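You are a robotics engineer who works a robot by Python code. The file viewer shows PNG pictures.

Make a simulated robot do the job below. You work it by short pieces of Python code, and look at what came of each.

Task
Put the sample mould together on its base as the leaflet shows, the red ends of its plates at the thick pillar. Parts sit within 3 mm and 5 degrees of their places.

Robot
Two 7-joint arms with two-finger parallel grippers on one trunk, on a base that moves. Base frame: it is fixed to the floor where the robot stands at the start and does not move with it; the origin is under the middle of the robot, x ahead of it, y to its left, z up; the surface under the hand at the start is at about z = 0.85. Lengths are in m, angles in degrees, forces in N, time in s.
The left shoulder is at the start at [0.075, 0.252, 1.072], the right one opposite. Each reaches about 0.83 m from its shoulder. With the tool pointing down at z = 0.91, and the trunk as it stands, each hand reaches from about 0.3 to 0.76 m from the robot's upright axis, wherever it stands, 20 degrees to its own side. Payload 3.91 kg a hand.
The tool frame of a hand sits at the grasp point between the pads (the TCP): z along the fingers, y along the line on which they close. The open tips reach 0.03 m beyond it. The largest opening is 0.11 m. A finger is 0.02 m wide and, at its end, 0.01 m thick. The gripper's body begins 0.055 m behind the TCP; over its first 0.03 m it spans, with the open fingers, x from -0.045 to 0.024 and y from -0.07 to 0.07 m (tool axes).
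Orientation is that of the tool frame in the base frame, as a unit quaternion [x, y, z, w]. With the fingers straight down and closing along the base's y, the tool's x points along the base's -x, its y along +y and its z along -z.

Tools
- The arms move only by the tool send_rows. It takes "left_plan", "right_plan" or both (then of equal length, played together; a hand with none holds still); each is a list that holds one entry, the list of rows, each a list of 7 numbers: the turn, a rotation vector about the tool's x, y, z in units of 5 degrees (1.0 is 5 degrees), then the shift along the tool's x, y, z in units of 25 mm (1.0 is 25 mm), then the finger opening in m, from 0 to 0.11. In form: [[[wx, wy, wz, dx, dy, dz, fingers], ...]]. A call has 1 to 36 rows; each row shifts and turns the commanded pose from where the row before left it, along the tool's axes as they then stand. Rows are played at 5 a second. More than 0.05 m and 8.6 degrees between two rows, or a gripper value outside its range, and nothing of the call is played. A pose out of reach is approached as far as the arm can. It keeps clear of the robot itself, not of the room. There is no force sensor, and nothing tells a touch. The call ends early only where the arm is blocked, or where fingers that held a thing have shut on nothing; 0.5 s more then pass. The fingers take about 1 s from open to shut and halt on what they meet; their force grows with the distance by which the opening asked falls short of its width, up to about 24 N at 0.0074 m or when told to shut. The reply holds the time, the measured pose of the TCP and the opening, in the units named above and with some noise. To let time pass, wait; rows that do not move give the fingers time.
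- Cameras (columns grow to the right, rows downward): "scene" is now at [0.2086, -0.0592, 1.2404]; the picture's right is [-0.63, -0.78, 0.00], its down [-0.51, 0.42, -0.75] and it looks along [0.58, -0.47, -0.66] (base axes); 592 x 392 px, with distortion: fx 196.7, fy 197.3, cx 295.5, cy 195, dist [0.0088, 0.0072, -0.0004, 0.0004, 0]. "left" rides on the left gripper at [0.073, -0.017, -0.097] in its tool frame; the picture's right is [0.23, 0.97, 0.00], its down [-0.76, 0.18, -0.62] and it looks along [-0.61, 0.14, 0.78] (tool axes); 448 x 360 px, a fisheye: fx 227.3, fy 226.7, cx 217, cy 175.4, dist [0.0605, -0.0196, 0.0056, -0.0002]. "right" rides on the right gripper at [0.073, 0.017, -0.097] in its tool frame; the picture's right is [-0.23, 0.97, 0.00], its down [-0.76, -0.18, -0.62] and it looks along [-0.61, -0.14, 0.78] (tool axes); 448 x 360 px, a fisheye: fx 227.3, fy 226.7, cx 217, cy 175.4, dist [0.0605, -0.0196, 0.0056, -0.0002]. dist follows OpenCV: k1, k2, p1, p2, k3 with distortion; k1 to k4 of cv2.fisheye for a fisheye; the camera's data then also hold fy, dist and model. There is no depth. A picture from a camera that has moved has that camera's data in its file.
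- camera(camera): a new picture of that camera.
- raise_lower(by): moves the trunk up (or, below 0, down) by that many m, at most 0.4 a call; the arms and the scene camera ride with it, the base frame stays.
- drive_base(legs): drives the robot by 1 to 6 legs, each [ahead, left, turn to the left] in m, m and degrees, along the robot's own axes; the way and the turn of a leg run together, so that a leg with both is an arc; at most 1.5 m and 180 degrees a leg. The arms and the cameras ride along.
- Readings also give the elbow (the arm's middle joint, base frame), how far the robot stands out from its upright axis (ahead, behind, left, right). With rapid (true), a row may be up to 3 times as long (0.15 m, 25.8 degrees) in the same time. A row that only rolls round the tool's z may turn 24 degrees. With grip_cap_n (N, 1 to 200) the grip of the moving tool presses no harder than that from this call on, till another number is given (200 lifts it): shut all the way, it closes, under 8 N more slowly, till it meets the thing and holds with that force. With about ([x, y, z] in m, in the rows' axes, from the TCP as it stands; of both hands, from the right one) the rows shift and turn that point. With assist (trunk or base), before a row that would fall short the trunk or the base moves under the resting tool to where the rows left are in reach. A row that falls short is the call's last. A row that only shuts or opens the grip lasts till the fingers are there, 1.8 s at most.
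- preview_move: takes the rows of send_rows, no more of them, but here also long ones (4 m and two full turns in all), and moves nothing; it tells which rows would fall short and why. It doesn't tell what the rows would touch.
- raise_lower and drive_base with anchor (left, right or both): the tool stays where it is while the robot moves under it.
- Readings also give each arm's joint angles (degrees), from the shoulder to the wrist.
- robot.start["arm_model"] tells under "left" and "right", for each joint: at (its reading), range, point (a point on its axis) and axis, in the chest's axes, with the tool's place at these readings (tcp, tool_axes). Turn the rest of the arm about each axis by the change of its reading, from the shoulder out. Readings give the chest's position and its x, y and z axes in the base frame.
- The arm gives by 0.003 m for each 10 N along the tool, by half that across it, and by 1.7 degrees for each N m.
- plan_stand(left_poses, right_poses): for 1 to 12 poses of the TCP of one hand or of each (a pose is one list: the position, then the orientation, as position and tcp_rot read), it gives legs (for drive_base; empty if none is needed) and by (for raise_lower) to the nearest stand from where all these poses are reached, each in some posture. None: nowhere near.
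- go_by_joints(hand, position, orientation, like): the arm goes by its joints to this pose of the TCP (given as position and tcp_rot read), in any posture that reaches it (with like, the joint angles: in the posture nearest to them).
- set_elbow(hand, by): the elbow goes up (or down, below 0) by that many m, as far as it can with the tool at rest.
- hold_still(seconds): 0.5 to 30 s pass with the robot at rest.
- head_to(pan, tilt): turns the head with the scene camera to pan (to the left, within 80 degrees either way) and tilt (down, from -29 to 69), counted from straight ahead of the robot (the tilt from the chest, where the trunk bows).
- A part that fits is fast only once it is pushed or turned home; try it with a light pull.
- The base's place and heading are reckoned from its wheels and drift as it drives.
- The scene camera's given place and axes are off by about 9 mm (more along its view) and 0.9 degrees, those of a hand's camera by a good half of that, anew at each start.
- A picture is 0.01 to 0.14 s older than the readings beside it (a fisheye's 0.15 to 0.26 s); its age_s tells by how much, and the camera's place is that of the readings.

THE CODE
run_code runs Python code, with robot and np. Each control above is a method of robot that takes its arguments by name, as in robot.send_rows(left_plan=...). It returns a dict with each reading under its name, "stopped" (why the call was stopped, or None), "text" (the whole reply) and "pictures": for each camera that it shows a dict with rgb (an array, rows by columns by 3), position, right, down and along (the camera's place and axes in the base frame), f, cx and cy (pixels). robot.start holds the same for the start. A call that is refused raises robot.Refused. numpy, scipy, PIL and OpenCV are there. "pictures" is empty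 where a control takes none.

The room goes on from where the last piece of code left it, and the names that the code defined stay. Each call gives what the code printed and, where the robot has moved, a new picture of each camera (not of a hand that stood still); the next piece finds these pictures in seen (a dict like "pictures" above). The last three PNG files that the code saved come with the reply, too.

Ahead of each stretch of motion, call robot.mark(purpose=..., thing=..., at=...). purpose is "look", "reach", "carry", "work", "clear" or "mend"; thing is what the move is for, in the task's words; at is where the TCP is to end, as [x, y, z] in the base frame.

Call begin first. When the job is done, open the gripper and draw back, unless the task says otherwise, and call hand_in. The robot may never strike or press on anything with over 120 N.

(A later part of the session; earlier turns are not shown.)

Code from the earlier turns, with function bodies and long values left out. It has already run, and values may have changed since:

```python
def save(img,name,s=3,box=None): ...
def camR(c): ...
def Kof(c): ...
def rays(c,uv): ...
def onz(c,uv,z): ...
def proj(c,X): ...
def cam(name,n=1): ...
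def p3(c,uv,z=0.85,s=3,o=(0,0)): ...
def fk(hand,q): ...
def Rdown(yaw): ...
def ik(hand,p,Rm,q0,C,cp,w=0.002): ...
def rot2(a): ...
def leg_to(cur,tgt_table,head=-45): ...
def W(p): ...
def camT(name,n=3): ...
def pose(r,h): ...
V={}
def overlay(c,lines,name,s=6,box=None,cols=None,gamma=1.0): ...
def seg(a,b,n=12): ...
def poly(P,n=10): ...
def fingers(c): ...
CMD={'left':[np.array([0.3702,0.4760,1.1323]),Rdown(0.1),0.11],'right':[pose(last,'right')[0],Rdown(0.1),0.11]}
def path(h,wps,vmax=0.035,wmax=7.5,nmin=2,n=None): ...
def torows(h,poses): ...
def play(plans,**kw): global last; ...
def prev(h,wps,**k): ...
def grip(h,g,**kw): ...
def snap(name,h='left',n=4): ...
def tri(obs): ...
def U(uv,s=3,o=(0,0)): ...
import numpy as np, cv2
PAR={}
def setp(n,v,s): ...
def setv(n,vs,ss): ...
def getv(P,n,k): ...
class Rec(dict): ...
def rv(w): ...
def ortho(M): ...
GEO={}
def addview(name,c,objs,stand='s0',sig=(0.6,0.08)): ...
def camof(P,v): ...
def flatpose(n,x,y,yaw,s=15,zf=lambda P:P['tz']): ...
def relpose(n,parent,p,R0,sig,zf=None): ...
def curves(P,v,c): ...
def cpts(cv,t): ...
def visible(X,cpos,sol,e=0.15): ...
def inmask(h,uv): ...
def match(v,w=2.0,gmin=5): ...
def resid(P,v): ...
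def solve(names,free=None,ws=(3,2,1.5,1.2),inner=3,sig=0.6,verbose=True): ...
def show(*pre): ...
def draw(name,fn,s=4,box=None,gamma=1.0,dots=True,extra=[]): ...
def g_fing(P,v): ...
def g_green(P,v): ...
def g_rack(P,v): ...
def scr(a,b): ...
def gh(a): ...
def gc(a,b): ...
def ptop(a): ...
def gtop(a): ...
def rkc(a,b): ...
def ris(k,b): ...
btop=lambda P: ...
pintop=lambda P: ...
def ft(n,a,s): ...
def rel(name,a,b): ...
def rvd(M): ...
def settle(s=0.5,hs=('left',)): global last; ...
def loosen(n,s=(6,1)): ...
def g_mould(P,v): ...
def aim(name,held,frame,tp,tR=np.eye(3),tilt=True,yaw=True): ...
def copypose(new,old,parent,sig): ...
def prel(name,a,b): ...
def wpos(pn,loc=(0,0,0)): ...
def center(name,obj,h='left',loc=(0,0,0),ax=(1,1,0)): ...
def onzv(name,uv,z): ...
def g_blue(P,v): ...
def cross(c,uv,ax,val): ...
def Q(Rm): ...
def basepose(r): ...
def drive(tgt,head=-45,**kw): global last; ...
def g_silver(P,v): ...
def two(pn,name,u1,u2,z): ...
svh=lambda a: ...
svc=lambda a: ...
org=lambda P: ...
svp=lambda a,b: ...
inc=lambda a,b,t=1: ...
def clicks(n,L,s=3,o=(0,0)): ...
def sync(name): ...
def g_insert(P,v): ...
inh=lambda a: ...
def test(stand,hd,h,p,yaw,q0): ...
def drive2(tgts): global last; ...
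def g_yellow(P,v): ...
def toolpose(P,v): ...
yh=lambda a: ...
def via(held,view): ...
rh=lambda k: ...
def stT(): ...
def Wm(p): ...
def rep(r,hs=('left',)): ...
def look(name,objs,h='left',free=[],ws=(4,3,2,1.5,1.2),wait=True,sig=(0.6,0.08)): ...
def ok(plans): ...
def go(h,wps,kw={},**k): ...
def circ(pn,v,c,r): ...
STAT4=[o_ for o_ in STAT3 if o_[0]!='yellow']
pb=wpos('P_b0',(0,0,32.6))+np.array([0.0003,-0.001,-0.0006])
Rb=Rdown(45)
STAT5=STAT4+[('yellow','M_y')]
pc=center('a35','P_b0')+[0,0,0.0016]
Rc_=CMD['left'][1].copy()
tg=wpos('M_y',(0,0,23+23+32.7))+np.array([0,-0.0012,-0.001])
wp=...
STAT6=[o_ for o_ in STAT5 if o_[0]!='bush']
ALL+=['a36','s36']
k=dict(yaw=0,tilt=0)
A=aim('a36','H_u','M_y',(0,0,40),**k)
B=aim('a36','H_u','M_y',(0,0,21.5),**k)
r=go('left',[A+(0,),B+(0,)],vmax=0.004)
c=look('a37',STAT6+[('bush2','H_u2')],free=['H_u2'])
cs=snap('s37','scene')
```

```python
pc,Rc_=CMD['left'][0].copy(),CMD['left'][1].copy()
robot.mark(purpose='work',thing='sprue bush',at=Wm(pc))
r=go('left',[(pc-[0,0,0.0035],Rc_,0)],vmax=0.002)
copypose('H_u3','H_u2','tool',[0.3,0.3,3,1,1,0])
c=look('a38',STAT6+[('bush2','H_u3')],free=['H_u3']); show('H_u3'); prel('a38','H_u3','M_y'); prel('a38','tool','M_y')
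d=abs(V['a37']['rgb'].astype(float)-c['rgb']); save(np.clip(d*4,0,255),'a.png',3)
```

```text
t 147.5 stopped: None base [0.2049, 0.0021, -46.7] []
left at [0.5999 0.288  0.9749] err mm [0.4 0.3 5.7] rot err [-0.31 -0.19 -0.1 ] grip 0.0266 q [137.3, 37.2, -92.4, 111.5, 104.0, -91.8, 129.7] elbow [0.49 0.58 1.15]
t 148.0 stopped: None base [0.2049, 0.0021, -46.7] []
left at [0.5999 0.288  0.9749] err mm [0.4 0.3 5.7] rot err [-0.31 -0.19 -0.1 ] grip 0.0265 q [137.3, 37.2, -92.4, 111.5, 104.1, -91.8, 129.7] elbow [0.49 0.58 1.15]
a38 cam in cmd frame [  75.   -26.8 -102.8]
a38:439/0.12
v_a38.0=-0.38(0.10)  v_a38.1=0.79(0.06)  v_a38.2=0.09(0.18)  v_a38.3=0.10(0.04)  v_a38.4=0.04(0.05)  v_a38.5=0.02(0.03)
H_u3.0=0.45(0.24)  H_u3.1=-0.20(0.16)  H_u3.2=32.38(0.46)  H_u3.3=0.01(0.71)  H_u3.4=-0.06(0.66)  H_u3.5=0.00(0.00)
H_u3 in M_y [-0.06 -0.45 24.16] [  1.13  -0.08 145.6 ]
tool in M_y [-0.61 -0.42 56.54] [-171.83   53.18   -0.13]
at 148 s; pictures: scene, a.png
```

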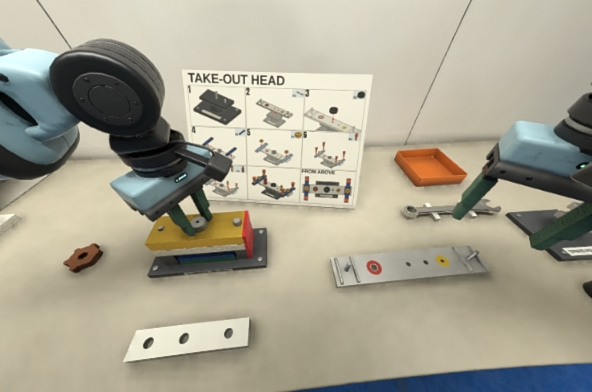

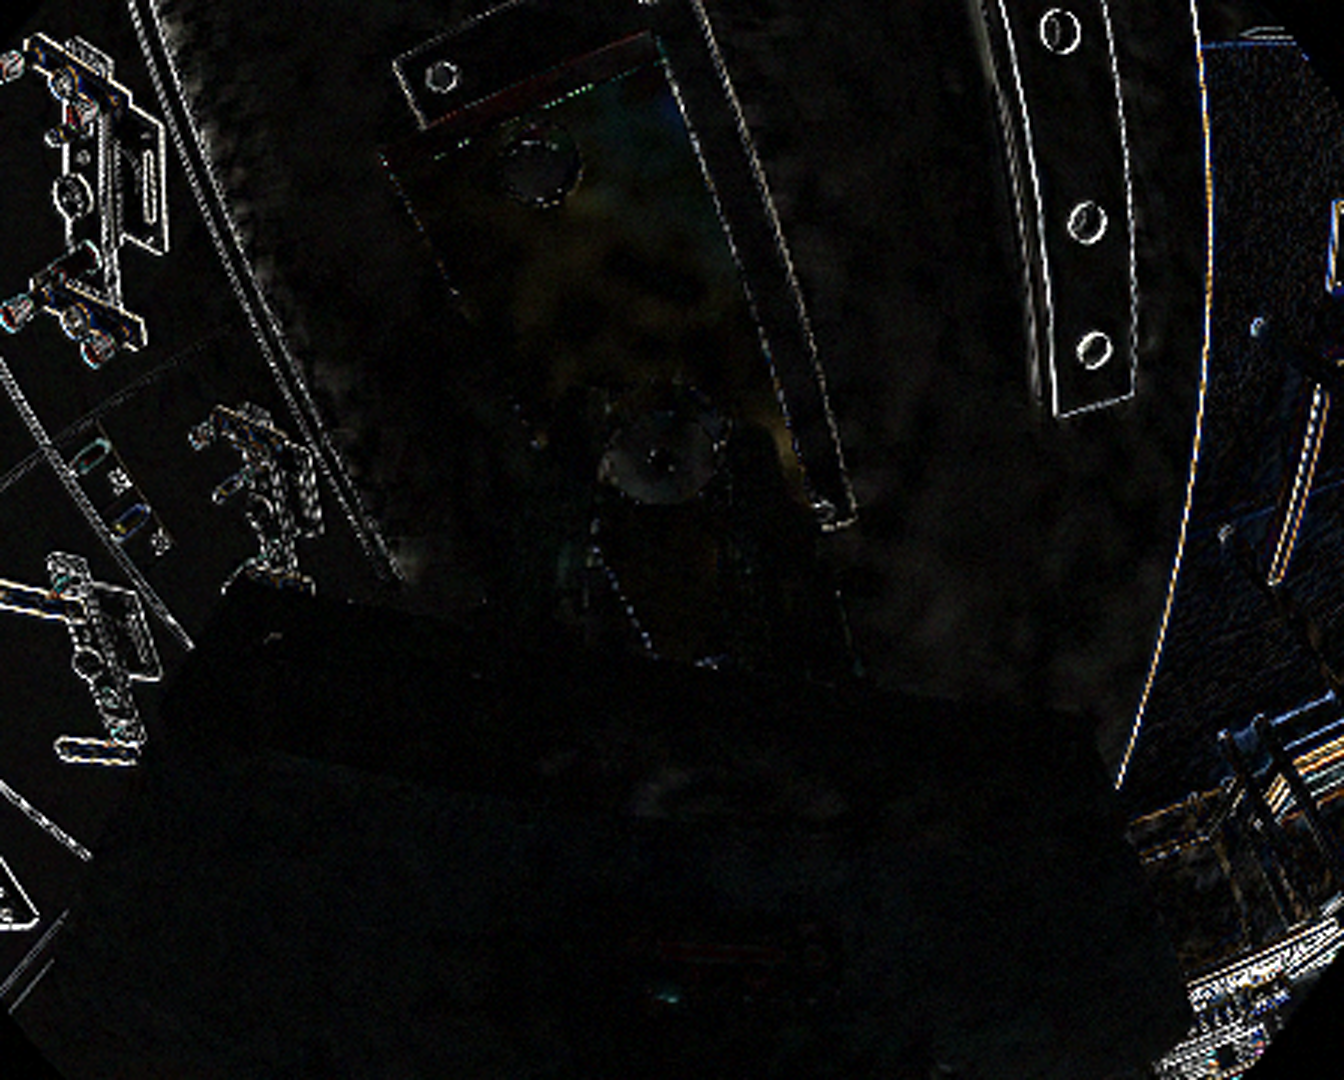

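```python
r=go('left',[(pc+[0,0,0.0036],Rc_,0)],vmax=0.003)
copypose('H_u4','H_u3','tool',[0.3,0.3,3,1,1,0]); relpose('M_y2','M_y',(0,0,0),np.eye(3),[0.2,0.2,3,0.3,0.5,0.2])
c=look('a39',[o_ for o_ in STAT6 if o_[0]!='yellow']+[('yellow','M_y2'),('bush2','H_u4')],free=['H_u4','M_y2']); show('H_u4','M_y2'); prel('a39','H_u4','M_y'); prel('a39','tool','M_y')
d=abs(V['a37']['rgb'].astype(float)-c['rgb']); save(np.clip(d*4,0,255),'a.png',3)
```

```text
t 149.1 stopped: None base [0.2049, 0.0021, -46.7] []
left at [0.5993 0.2889 0.9778] err mm [-0.2  1.3  1.5] rot err [-0.1   0.23 -0.1 ] grip 0.0265 q [137.4, 37.1, -92.1, 111.3, 104.6, -92.2, 129.5] elbow [0.49 0.58 1.15]
t 149.6 stopped: None base [0.2049, 0.0021, -46.7] []
left at [0.5993 0.2889 0.9779] err mm [-0.2  1.3  1.6] rot err [-0.1   0.23 -0.1 ] grip 0.0265 q [137.4, 37.1, -92.1, 111.3, 104.6, -92.2, 129.5] elbow [0.49 0.58 1.15]
a39 cam in cmd frame [ 74.5 -27.8 -98.9]
a39:441/0.11
v_a39.0=-0.43(0.11)  v_a39.1=0.32(0.09)  v_a39.2=-0.56(0.21)  v_a39.3=0.08(0.04)  v_a39.4=0.02(0.06)  v_a39.5=-0.04(0.03)
H_u4.0=0.49(0.25)  H_u4.1=-0.20(0.17)  H_u4.2=32.31(0.46)  H_u4.3=-0.05(0.72)  H_u4.4=-0.05(0.66)  H_u4.5=0.00(0.00)
M_y2.0=0.07(0.12)  M_y2.1=-0.05(0.16)  M_y2.2=0.48(0.49)  M_y2.3=0.07(0.27)  M_y2.4=-0.19(0.29)  M_y2.5=-0.02(0.11)
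H_u4 in M_y [-0.07 -0.64 26.66] [  1.23   0.38 145.55]
tool in M_y [-0.6  -0.42 58.97] [171.76 -53.24   0.12]
at 150 s; pictures: scene, a.png
```

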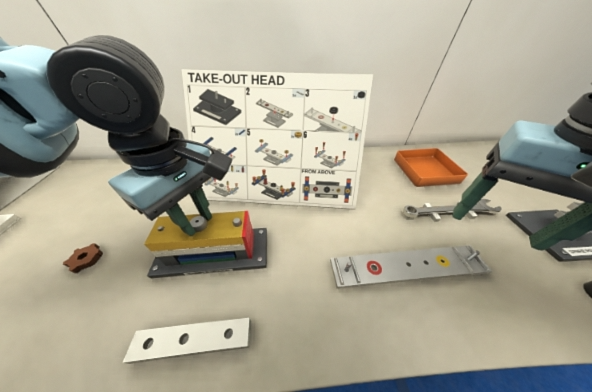

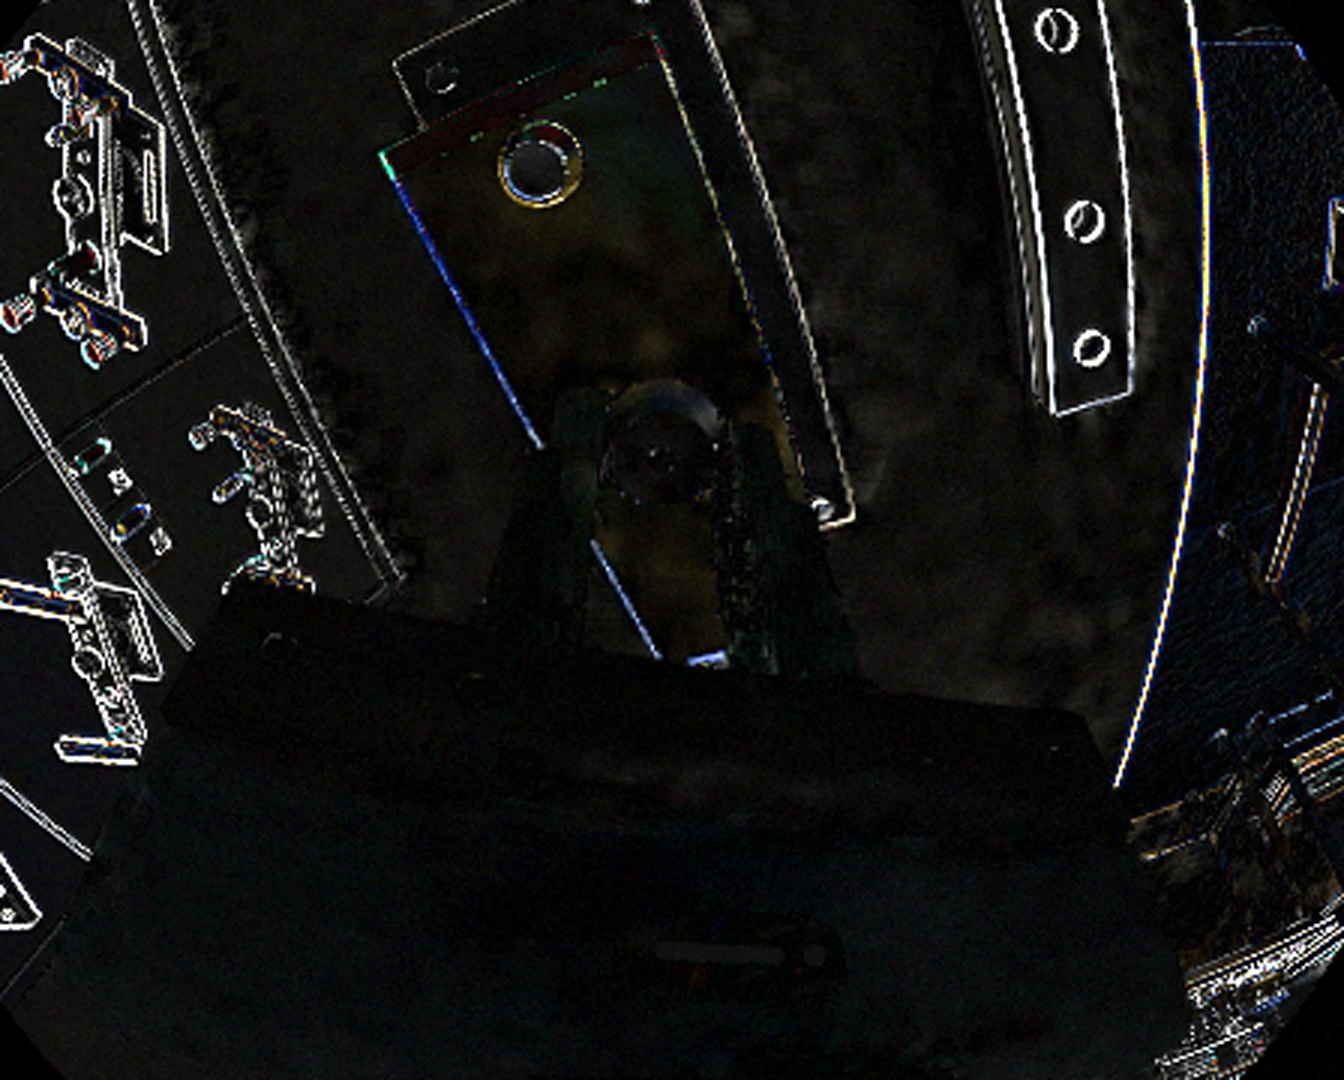

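```python
r=go('left',[(pc+[0,0,0.0003],Rc_,0)],vmax=0.003)
robot.mark(purpose='clear',thing='sprue bush',at=Wm((0.52,0.60,1.05)))
r=grip('left',0.046)
pl=path('left',[(pc+[0,0,0.035],Rc_,0.046),((0.585,0.35,1.04),Rc_,0.05),((0.52,0.60,1.05),Rdown(45),0.07)],vmax=0.033)
pr_=wpos('P_rg2',(0,0,34))-[0,0,0.0005]; Rr=Rdown(-40)
pr=path('right',[(pr_+[0.006,0.03,0.095],Rr,0.078),(pr_+[0,0,0.045],Rr,0.078),(pr_,Rr,0.076)],vmax=0.031); print(len(pl),len(pr))
n=max(len(pl),len(pr)); pl+=[pl[-1]]*(n-len(pl)); pr+=[pr[-1]]*(n-len(pr)); ok({'left':pl,'right':pr})
robot.mark(purpose='reach',thing='locating ring',at=Wm(pr_))
r=play({'left':pl,'right':pr})
GEO['table']=lambda P,v:[('seg','e',(0,-1100,0),(0,700,0))]
relpose('M_u','M_y',(0,0,23.5),np.eye(3),[0.7,0.7,2,0,0,0]); STAT7=STAT6+[('bush2','M_u')]
c=look('r40',[('table','P_t0'),('ring','P_rg2')],'right',free=['P_rg2'],ws=(6,4,3,2,1.5)); cs=look('s40',STAT7,'scene',wait=False,sig=(1.5,0.3),free=['M_u'])
ALL+=['r40','s40']; solve(ALL,ws=(1.5,1.2),verbose=False); prel('r40','P_rg2','tool'); show('rg.','M_u','v_r40')
draw('r40','a.png',4,(0,0,448,270),gamma=0.7); draw('s40','b.png',10,(135,185,285,290),dots=False)
```

```text
t 150.4 stopped: None base [0.2049, 0.0021, -46.7] []
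left at [0.5997 0.2873 0.9747] err mm [ 0.2 -0.3  1.7] rot err [-0.18  0.15 -0.1 ] grip 0.0265 q [137.2, 37.1, -92.2, 111.4, 104.3, -92.1, 129.6] elbow [0.49 0.58 1.14]
t 151.0 stopped: None base [0.2049, 0.0021, -46.7] []
left at [0.5999 0.2882 0.9737] err mm [0.4 0.6 0.7] rot err [-0.18  0.15 -0.1 ] grip 0.0457 q [137.1, 37.2, -92.3, 111.6, 104.1, -91.9, 129.7] elbow [0.49 0.58 1.14]
13 13
t 154.1 stopped: None base [0.2049, 0.0021, -46.7] []
left at [0.5188 0.6018 1.0505] err mm [-1.2  1.8  0.5] rot err [-0.24 -0.08 -0.19] grip 0.069 q [146.2, 84.2, -84.8, 113.8, 105.3, -115.4, 78.6] elbow [0.28 0.73 1.1 ]
right at [ 0.4481 -0.41    0.8838] err mm [ 1.   0.1 -0. ] rot err [-0.11 -0.01  0.23] grip 0.0768 q [130.6, 107.6, -96.2, 116.6, -91.4, 93.2, -131.5] elbow [ 0.14 -0.43  1.06]
t 154.6 stopped: None base [0.2049, 0.0021, -46.7] []
right at [ 0.4481 -0.4102  0.8836] err mm [ 1.  -0.  -0.2] rot err [-0.1  -0.24  0.15] grip 0.0768 q [130.6, 107.6, -96.2, 116.6, -91.5, 93.1, -131.6] elbow [ 0.14 -0.43  1.06]
r40 cam in cmd frame [ 72.7  10.  -98. ]
r40:172/0.20
v_r40.0=-1.02(0.18)  v_r40.1=0.04(0.60)  v_r40.2=-0.57(0.23)  v_r40.3=0.01(0.08)  v_r40.4=0.02(0.08)  v_r40.5=0.02(0.06)
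s40:548/0.12
v_s40.0=0.62(0.64)  v_s40.1=0.40(0.61)  v_s40.2=0.44(0.49)  v_s40.3=0.02(0.09)  v_s40.4=0.07(0.10)  v_s40.5=0.03(0.03)
P_rg2 in tool [ 0.01 -0.24 33.7 ] [ -61.64 -168.88   -0.02]
rg.R=26.83(0.15)  rg.H=15.45(0.36)  rg.r=8.61(0.14)
M_u.0=-0.31(0.45)  M_u.1=-0.28(0.57)  M_u.2=23.04(0.77)  M_u.3=0.00(0.00)  M_u.4=0.00(0.00)  M_u.5=0.00(0.00)
v_r40.0=-0.64(0.41)  v_r40.1=0.23(0.54)  v_r40.2=-0.10(0.42)  v_r40.3=0.01(0.08)  v_r40.4=0.02(0.08)  v_r40.5=0.01(0.07)
at 155 s; pictures: scene, right, left, a.png, b.png
```

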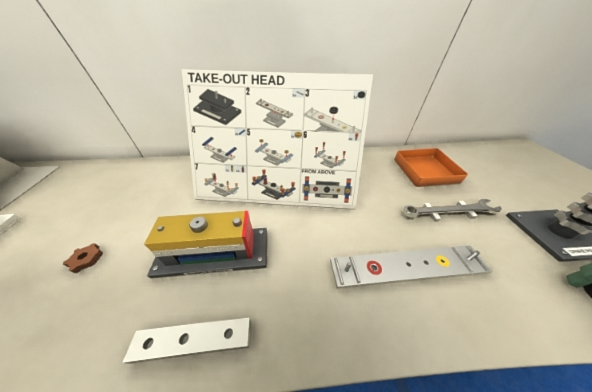

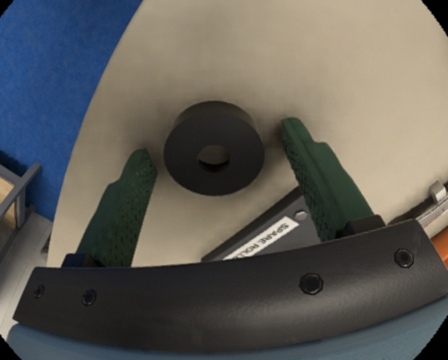

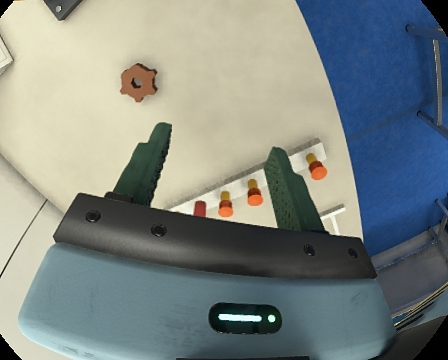

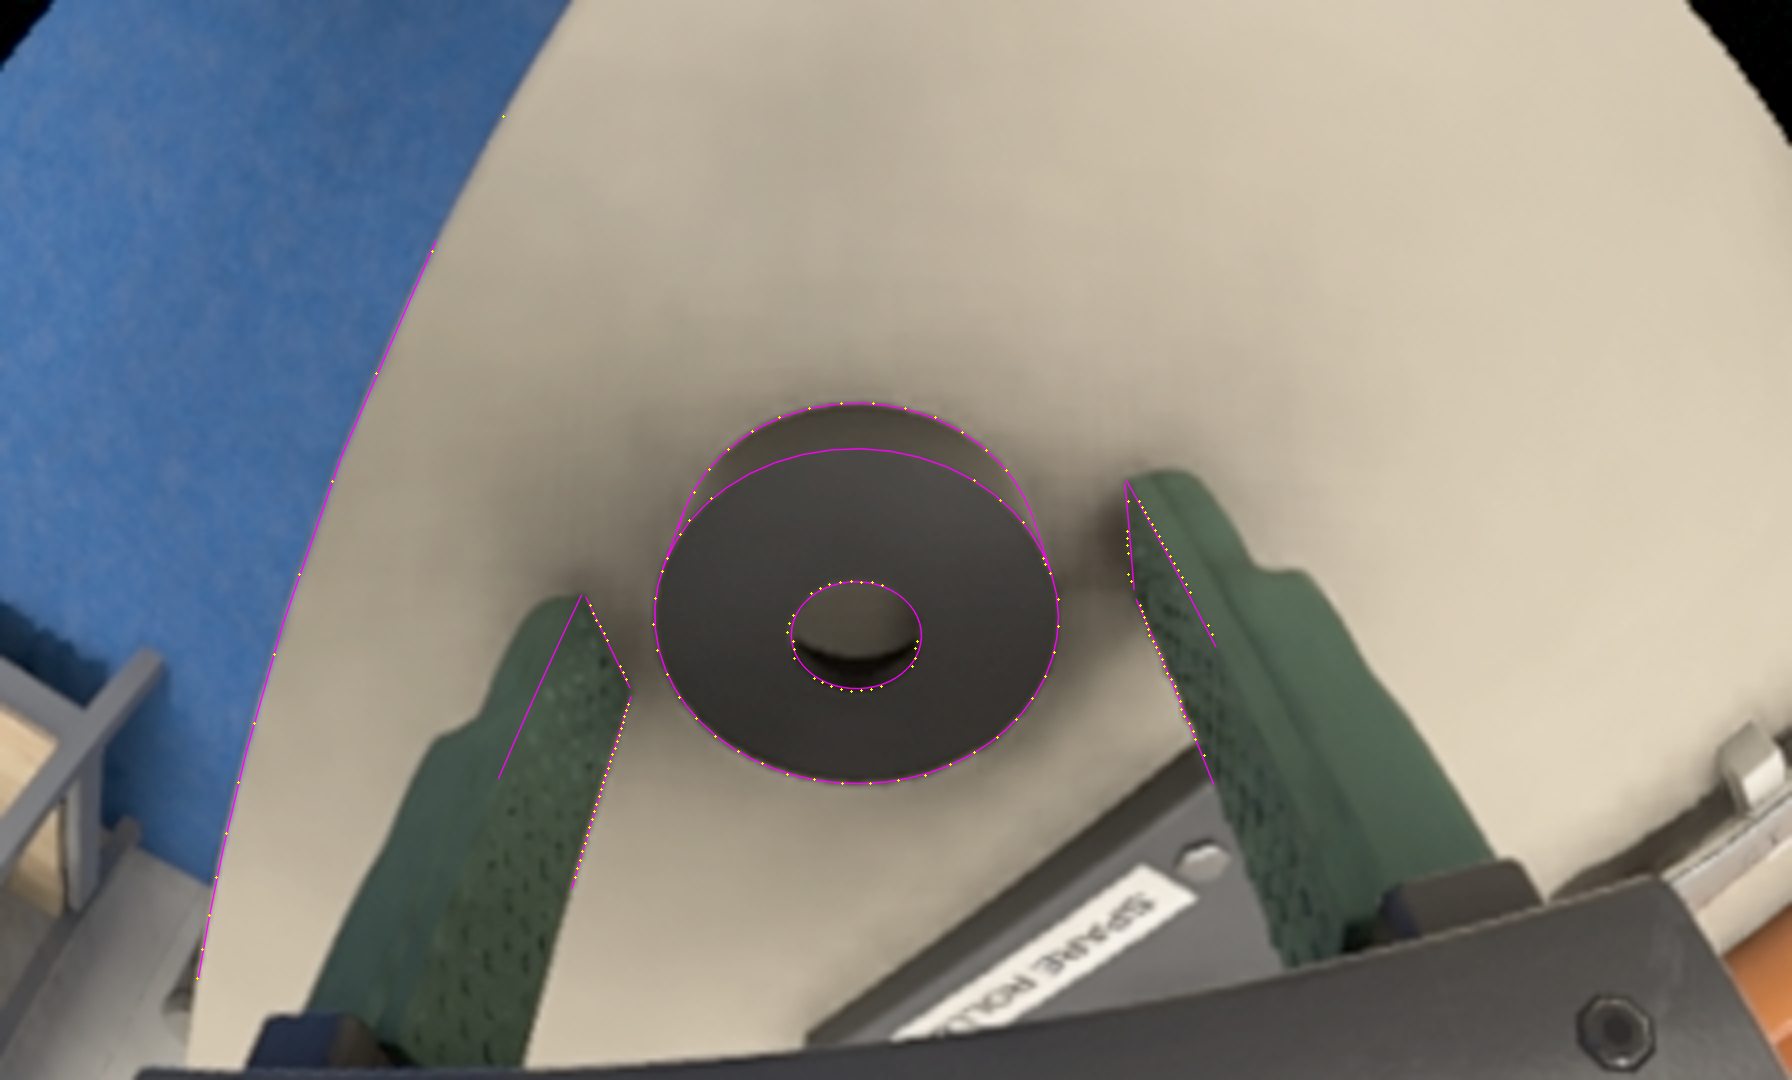

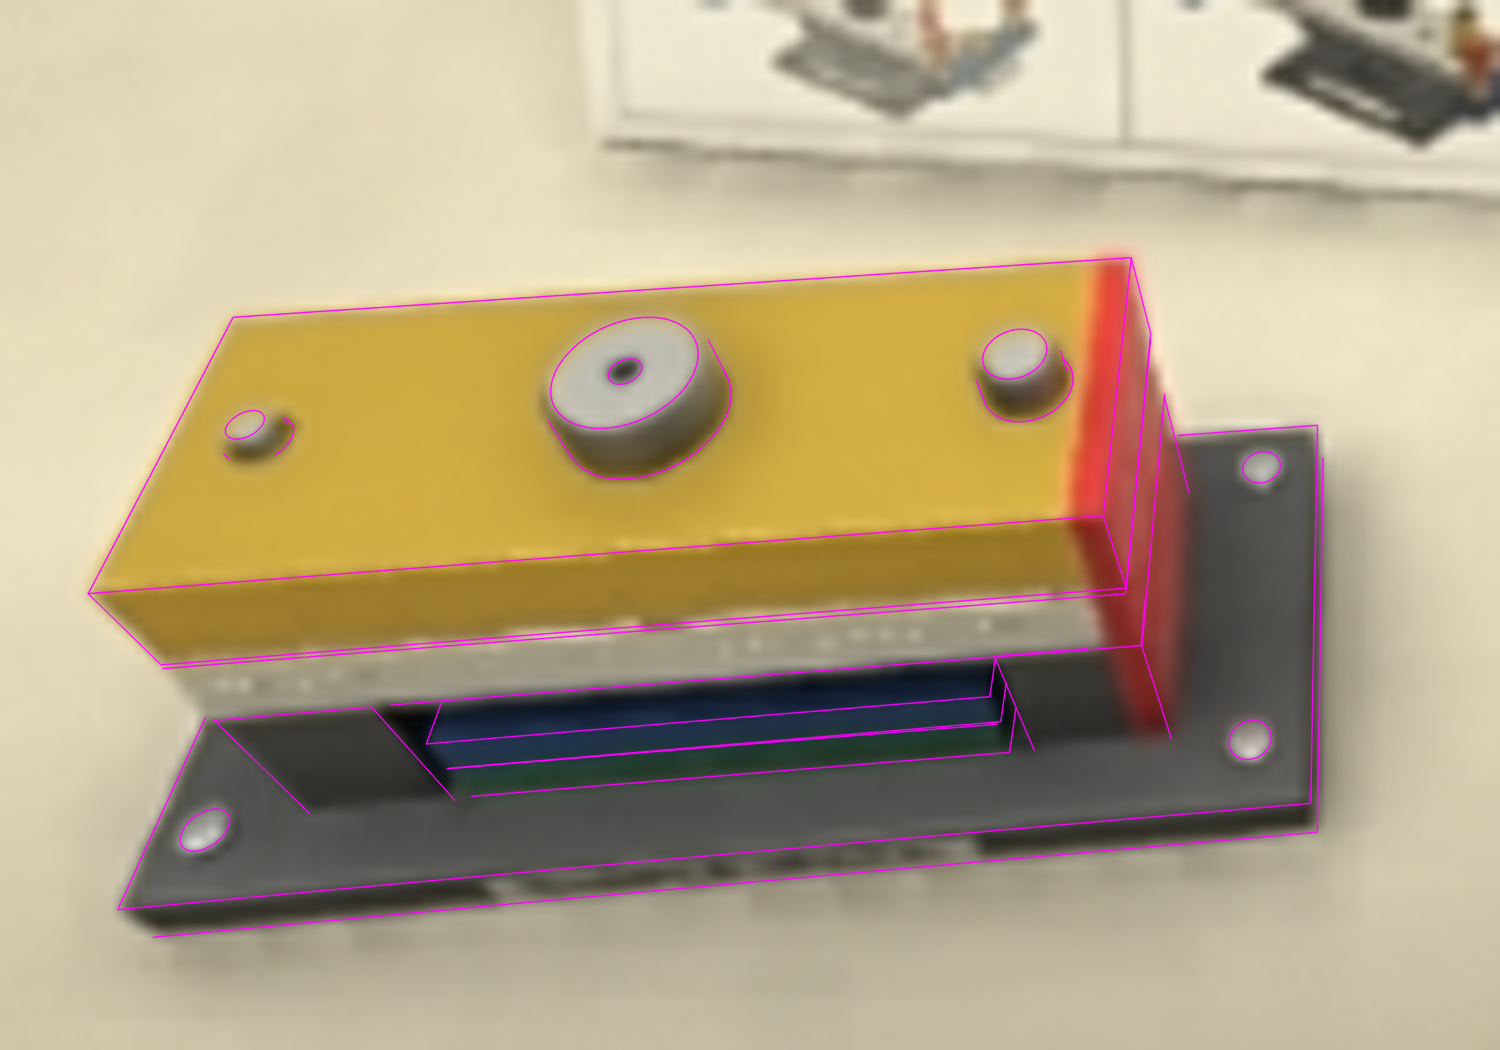

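```python
r=grip('right',0.0); assert 0.05<r['right_grip_width']<0.056
pc,Rc_=CMD['right'][0].copy(),CMD['right'][1].copy()
tg=wpos('M_u',(0,0,20+33.7))-[0.0004,0,0.0004]
robot.mark(purpose='carry',thing='locating ring',at=Wm(tg-[0,0,0.02]))
wp=[(pc+[0,0.004,0.04],Rc_,0),((0.485,-0.28,0.985),Rc_,0),(tg+[-0.004,-0.03,0.014],Rc_,0),(tg,Rc_,0)]
r=go('right',wp,vmax=0.036)
p,M=rel('r40','P_rg2','tool'); p[1]=0; relpose('H_r','tool',p,M,[0.7,0.3,0.7,0.5,0.7,0])
c=look('r41',STAT7+[('ring','H_r')],'right',free=['H_r']); cs=look('s41',STAT7+[('ring',via('H_r','r41'))],'scene',wait=False,sig=(1.5,0.3))
prel('r41','H_r','M_y'); ALL+=['r41','s41']; solve(ALL,ws=(1.5,1.2),verbose=False); prel('r41','H_r','M_y'); show('H_r','M_u')
draw('r41','a.png',4,(0,0,448,270)); draw('s41','b.png',10,(135,175,285,290),dots=False)
```

```text
t 155.6 stopped: None base [0.2049, 0.0021, -46.7] []
right at [ 0.4477 -0.4102  0.8837] err mm [ 0.6 -0.  -0.1] rot err [-0.1  -0.24  0.13] grip 0.0538 q [130.6, 107.6, -96.2, 116.6, -91.4, 93.1, -131.6] elbow [ 0.14 -0.43  1.06]
t 161.4 stopped: None base [0.2049, 0.0021, -46.7] []
right at [0.6001 0.2886 0.9945] err mm [ 1.1 -0.1 -0.1] rot err [-0.1  -0.23  0.21] grip 0.0538 q [133.0, -11.7, -83.3, 69.2, -81.4, 98.0, -58.5] elbow [ 0.52 -0.01  1.14]
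t 161.9 stopped: None base [0.2049, 0.0021, -46.7] []
right at [0.6003 0.2886 0.9946] err mm [ 1.2 -0.1  0. ] rot err [-0.1  -0.23  0.21] grip 0.0538 q [133.0, -11.7, -83.2, 69.3, -81.3, 98.0, -58.5] elbow [ 0.52 -0.01  1.14]
r41 cam in cmd frame [ 59.7  18.2 -97.7]
r41:480/0.17
v_r41.0=-0.70(0.10)  v_r41.1=0.13(0.09)  v_r41.2=-0.10(0.15)  v_r41.3=0.01(0.04)  v_r41.4=0.05(0.05)  v_r41.5=-0.04(0.03)
s41:538/0.12
v_s41.0=0.35(0.65)  v_s41.1=0.71(0.56)  v_s41.2=0.29(0.51)  v_s41.3=-0.03(0.08)  v_s41.4=0.01(0.10)  v_s41.5=0.02(0.03)
H_r in M_y [-0.53  0.11 42.97] [-0.09 -0.08 90.93]
H_r in M_y [-0.49  0.17 42.64] [-0.12 -0.16 91.02]
H_r.0=-0.12(0.20)  H_r.1=-0.05(0.10)  H_r.2=33.94(0.37)  H_r.3=0.07(0.38)  H_r.4=-0.17(0.44)  H_r.5=0.00(0.00)
M_u.0=-0.30(0.45)  M_u.1=-0.31(0.57)  M_u.2=22.92(0.77)  M_u.3=0.00(0.00)  M_u.4=0.00(0.00)  M_u.5=0.00(0.00)
at 162 s; pictures: scene, right, a.png, b.png
```

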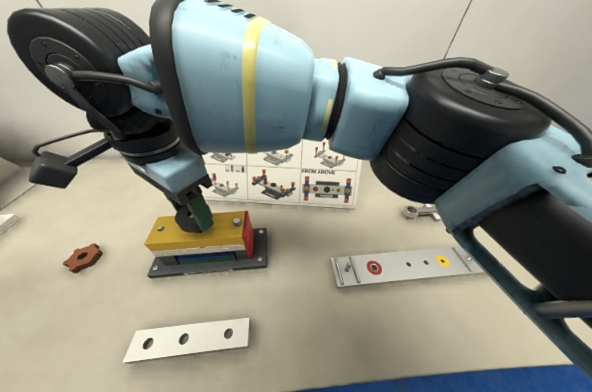

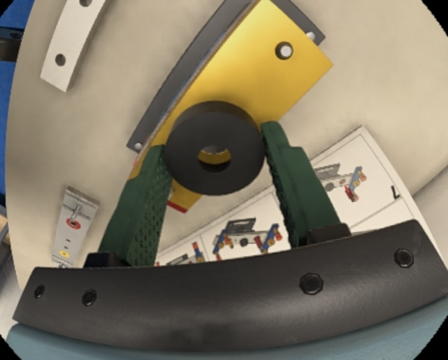

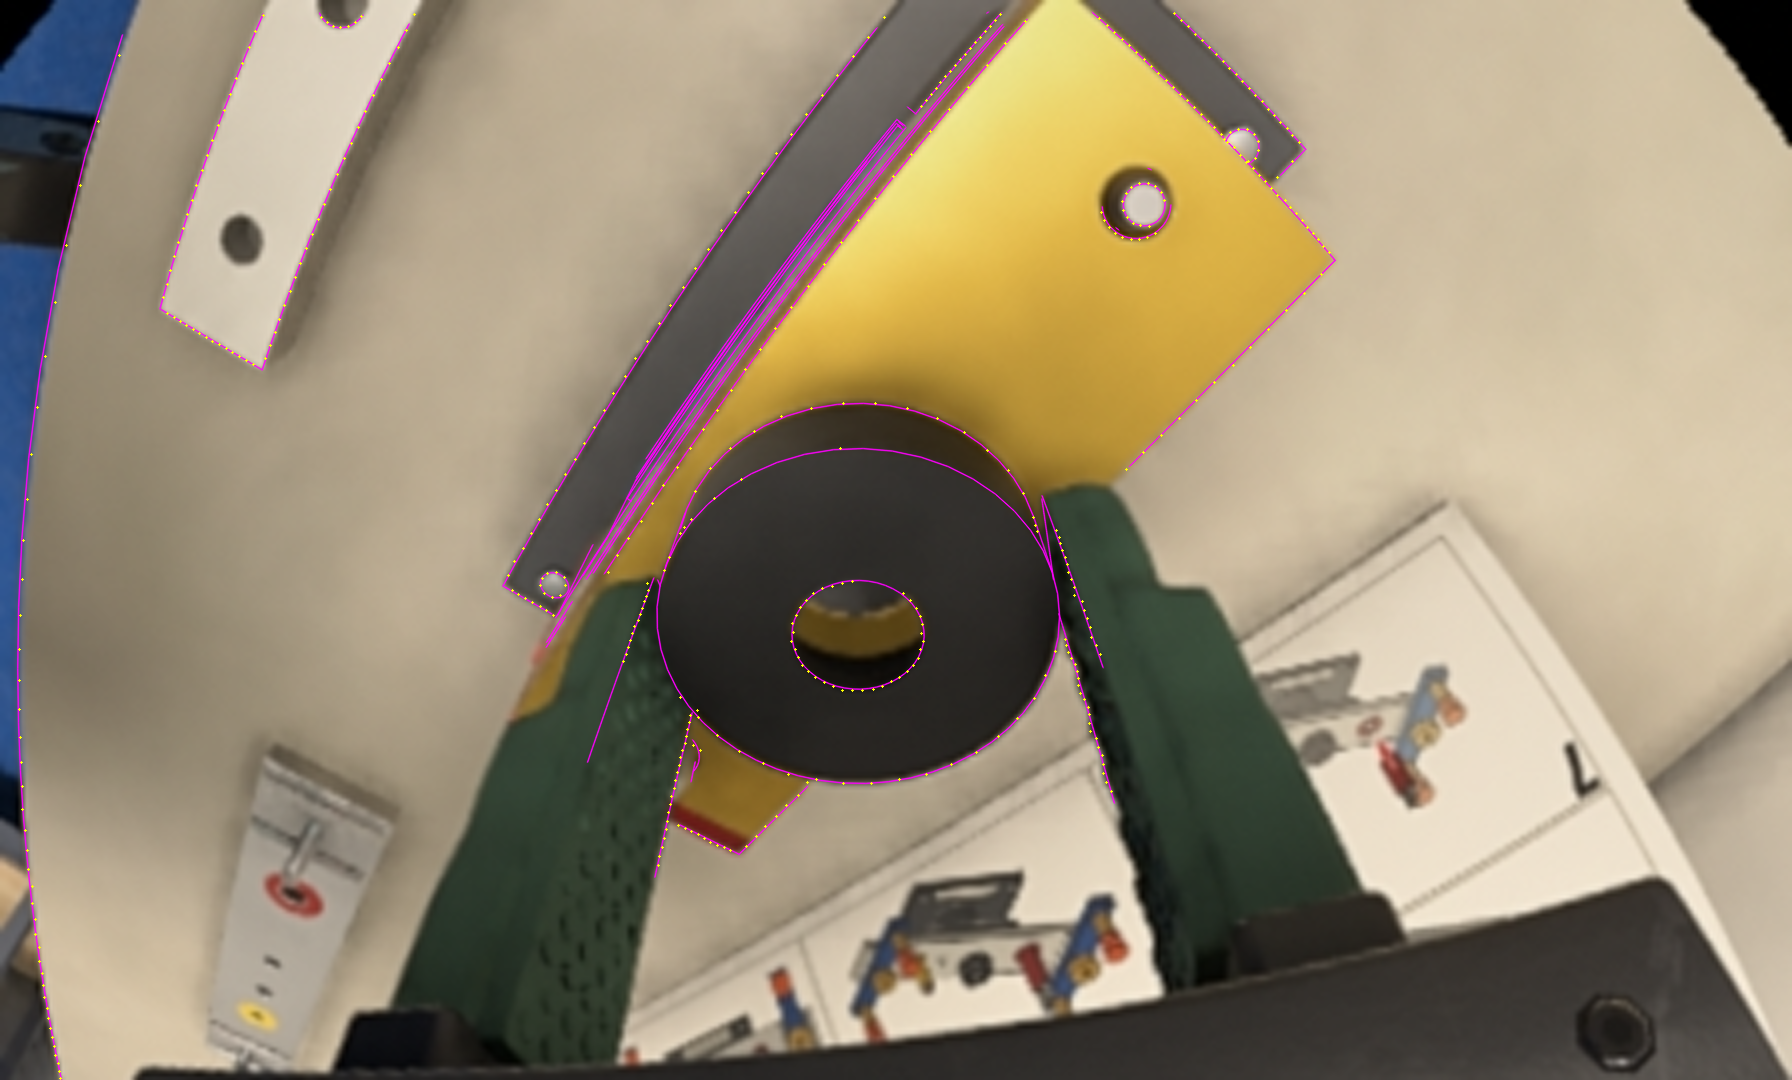

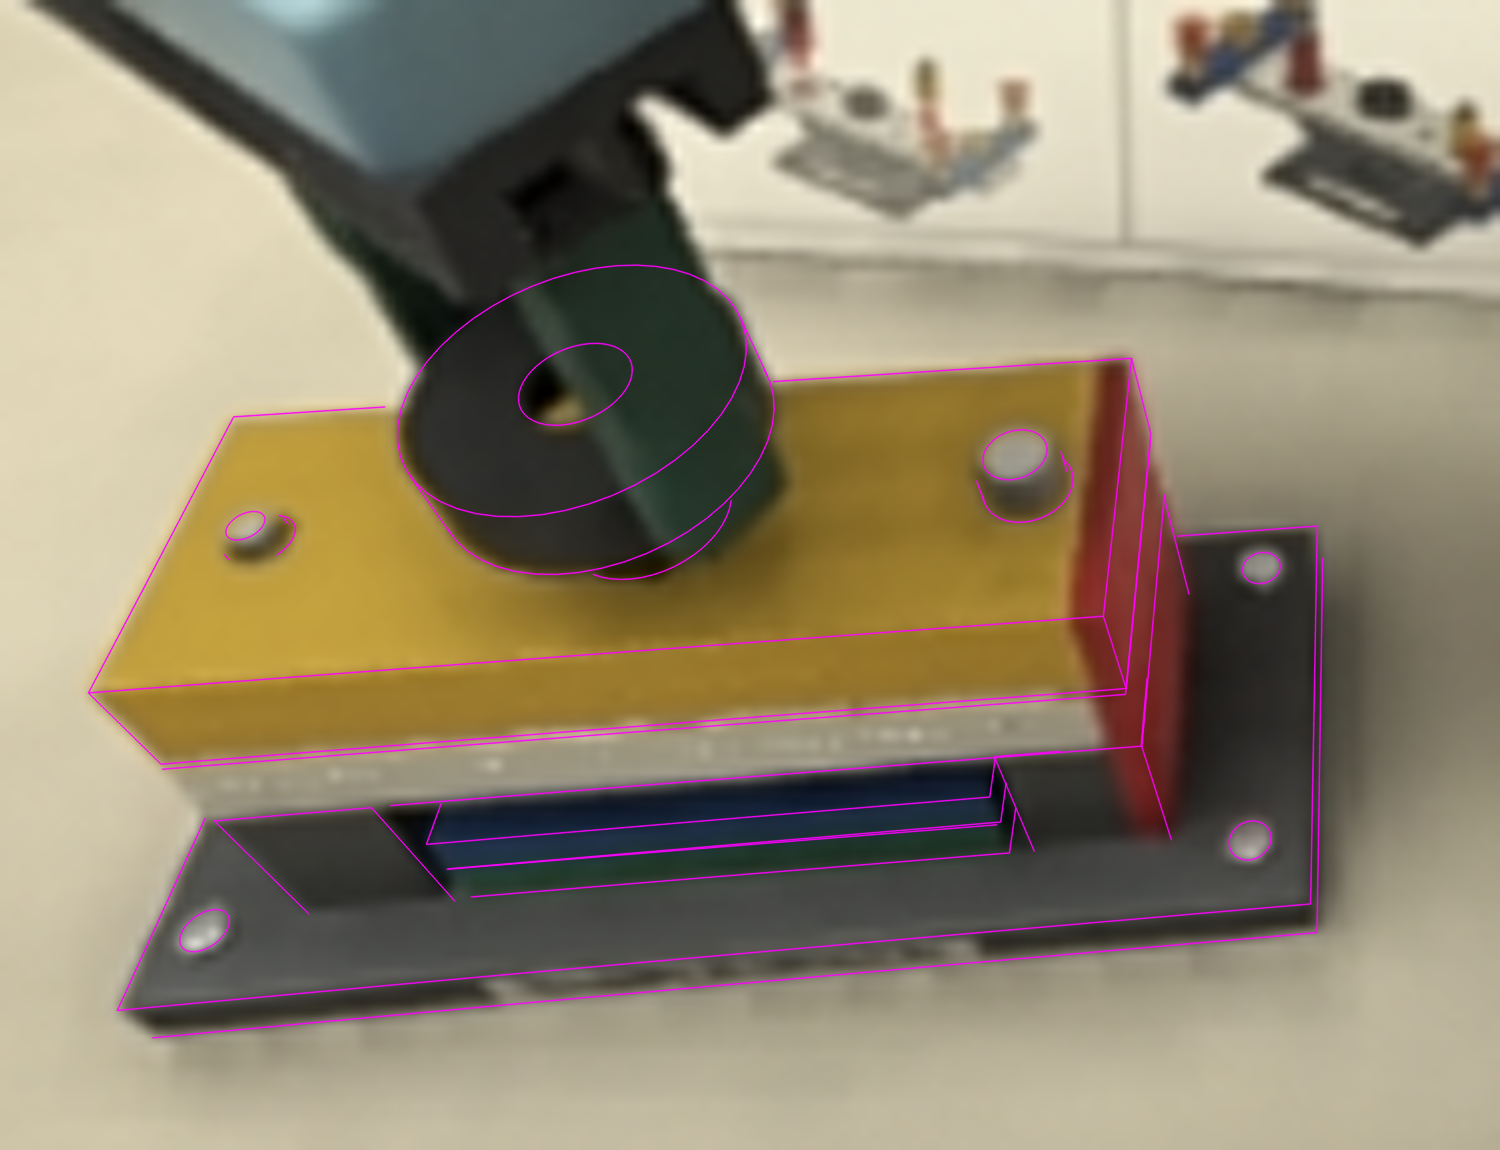

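```python
k=dict(yaw=0,tilt=0)
A=aim('r41','H_r','M_y',(-0.15,-0.25,39),**k); B=aim('r41','H_r','M_y',(-0.15,-0.25,22),**k)
r=go('right',[A+(0,),B+(0,)],vmax=0.004)
copypose('H_r2','H_r','tool',[0.5,0.3,3,1,4,0])
c=look('r42',STAT7+[('ring','H_r2')],'right',free=['H_r2']); show('H_r2'); prel('r42','H_r2','M_y'); prel('r42','tool','M_y')
cs=snap('s42','scene')
draw('r42','a.png',4,(0,0,448,270),dots=False); save(cs['rgb'],'b.png',10,(135,175,285,290))
```

```text
t 163.4 stopped: None base [0.2049, 0.0021, -46.7] []
right at [0.5989 0.2888 0.975 ] err mm [0.3 0.5 1.1] rot err [-0.1  -0.24  0.13] grip 0.0538 q [131.2, -11.2, -84.5, 70.8, -82.5, 96.4, -57.8] elbow [ 0.53 -0.01  1.13]
t 163.9 stopped: None base [0.2049, 0.0021, -46.7] []
right at [0.5989 0.2888 0.975 ] err mm [0.3 0.5 1.1] rot err [-0.1  -0.24  0.13] grip 0.0538 q [131.2, -11.2, -84.5, 70.8, -82.5, 96.4, -57.8] elbow [ 0.53 -0.01  1.13]
r42 cam in cmd frame [ 61.2  16.9 -99.5]
r42:493/0.13
v_r42.0=0.44(0.08)  v_r42.1=-0.21(0.07)  v_r42.2=-0.07(0.11)  v_r42.3=0.05(0.03)  v_r42.4=0.01(0.04)  v_r42.5=-0.02(0.03)
H_r2.0=-0.12(0.19)  H_r2.1=-0.06(0.11)  H_r2.2=33.89(0.25)  H_r2.3=0.19(0.46)  H_r2.4=-0.08(0.41)  H_r2.5=0.00(0.00)
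H_r2 in M_y [ 0.08 -0.74 23.63] [-0.31 -0.3  91.02]
tool in M_y [-0.1  -0.91 57.52] [-77.31 162.37   0.2 ]
at 164 s; pictures: scene, right, a.png, b.png
```

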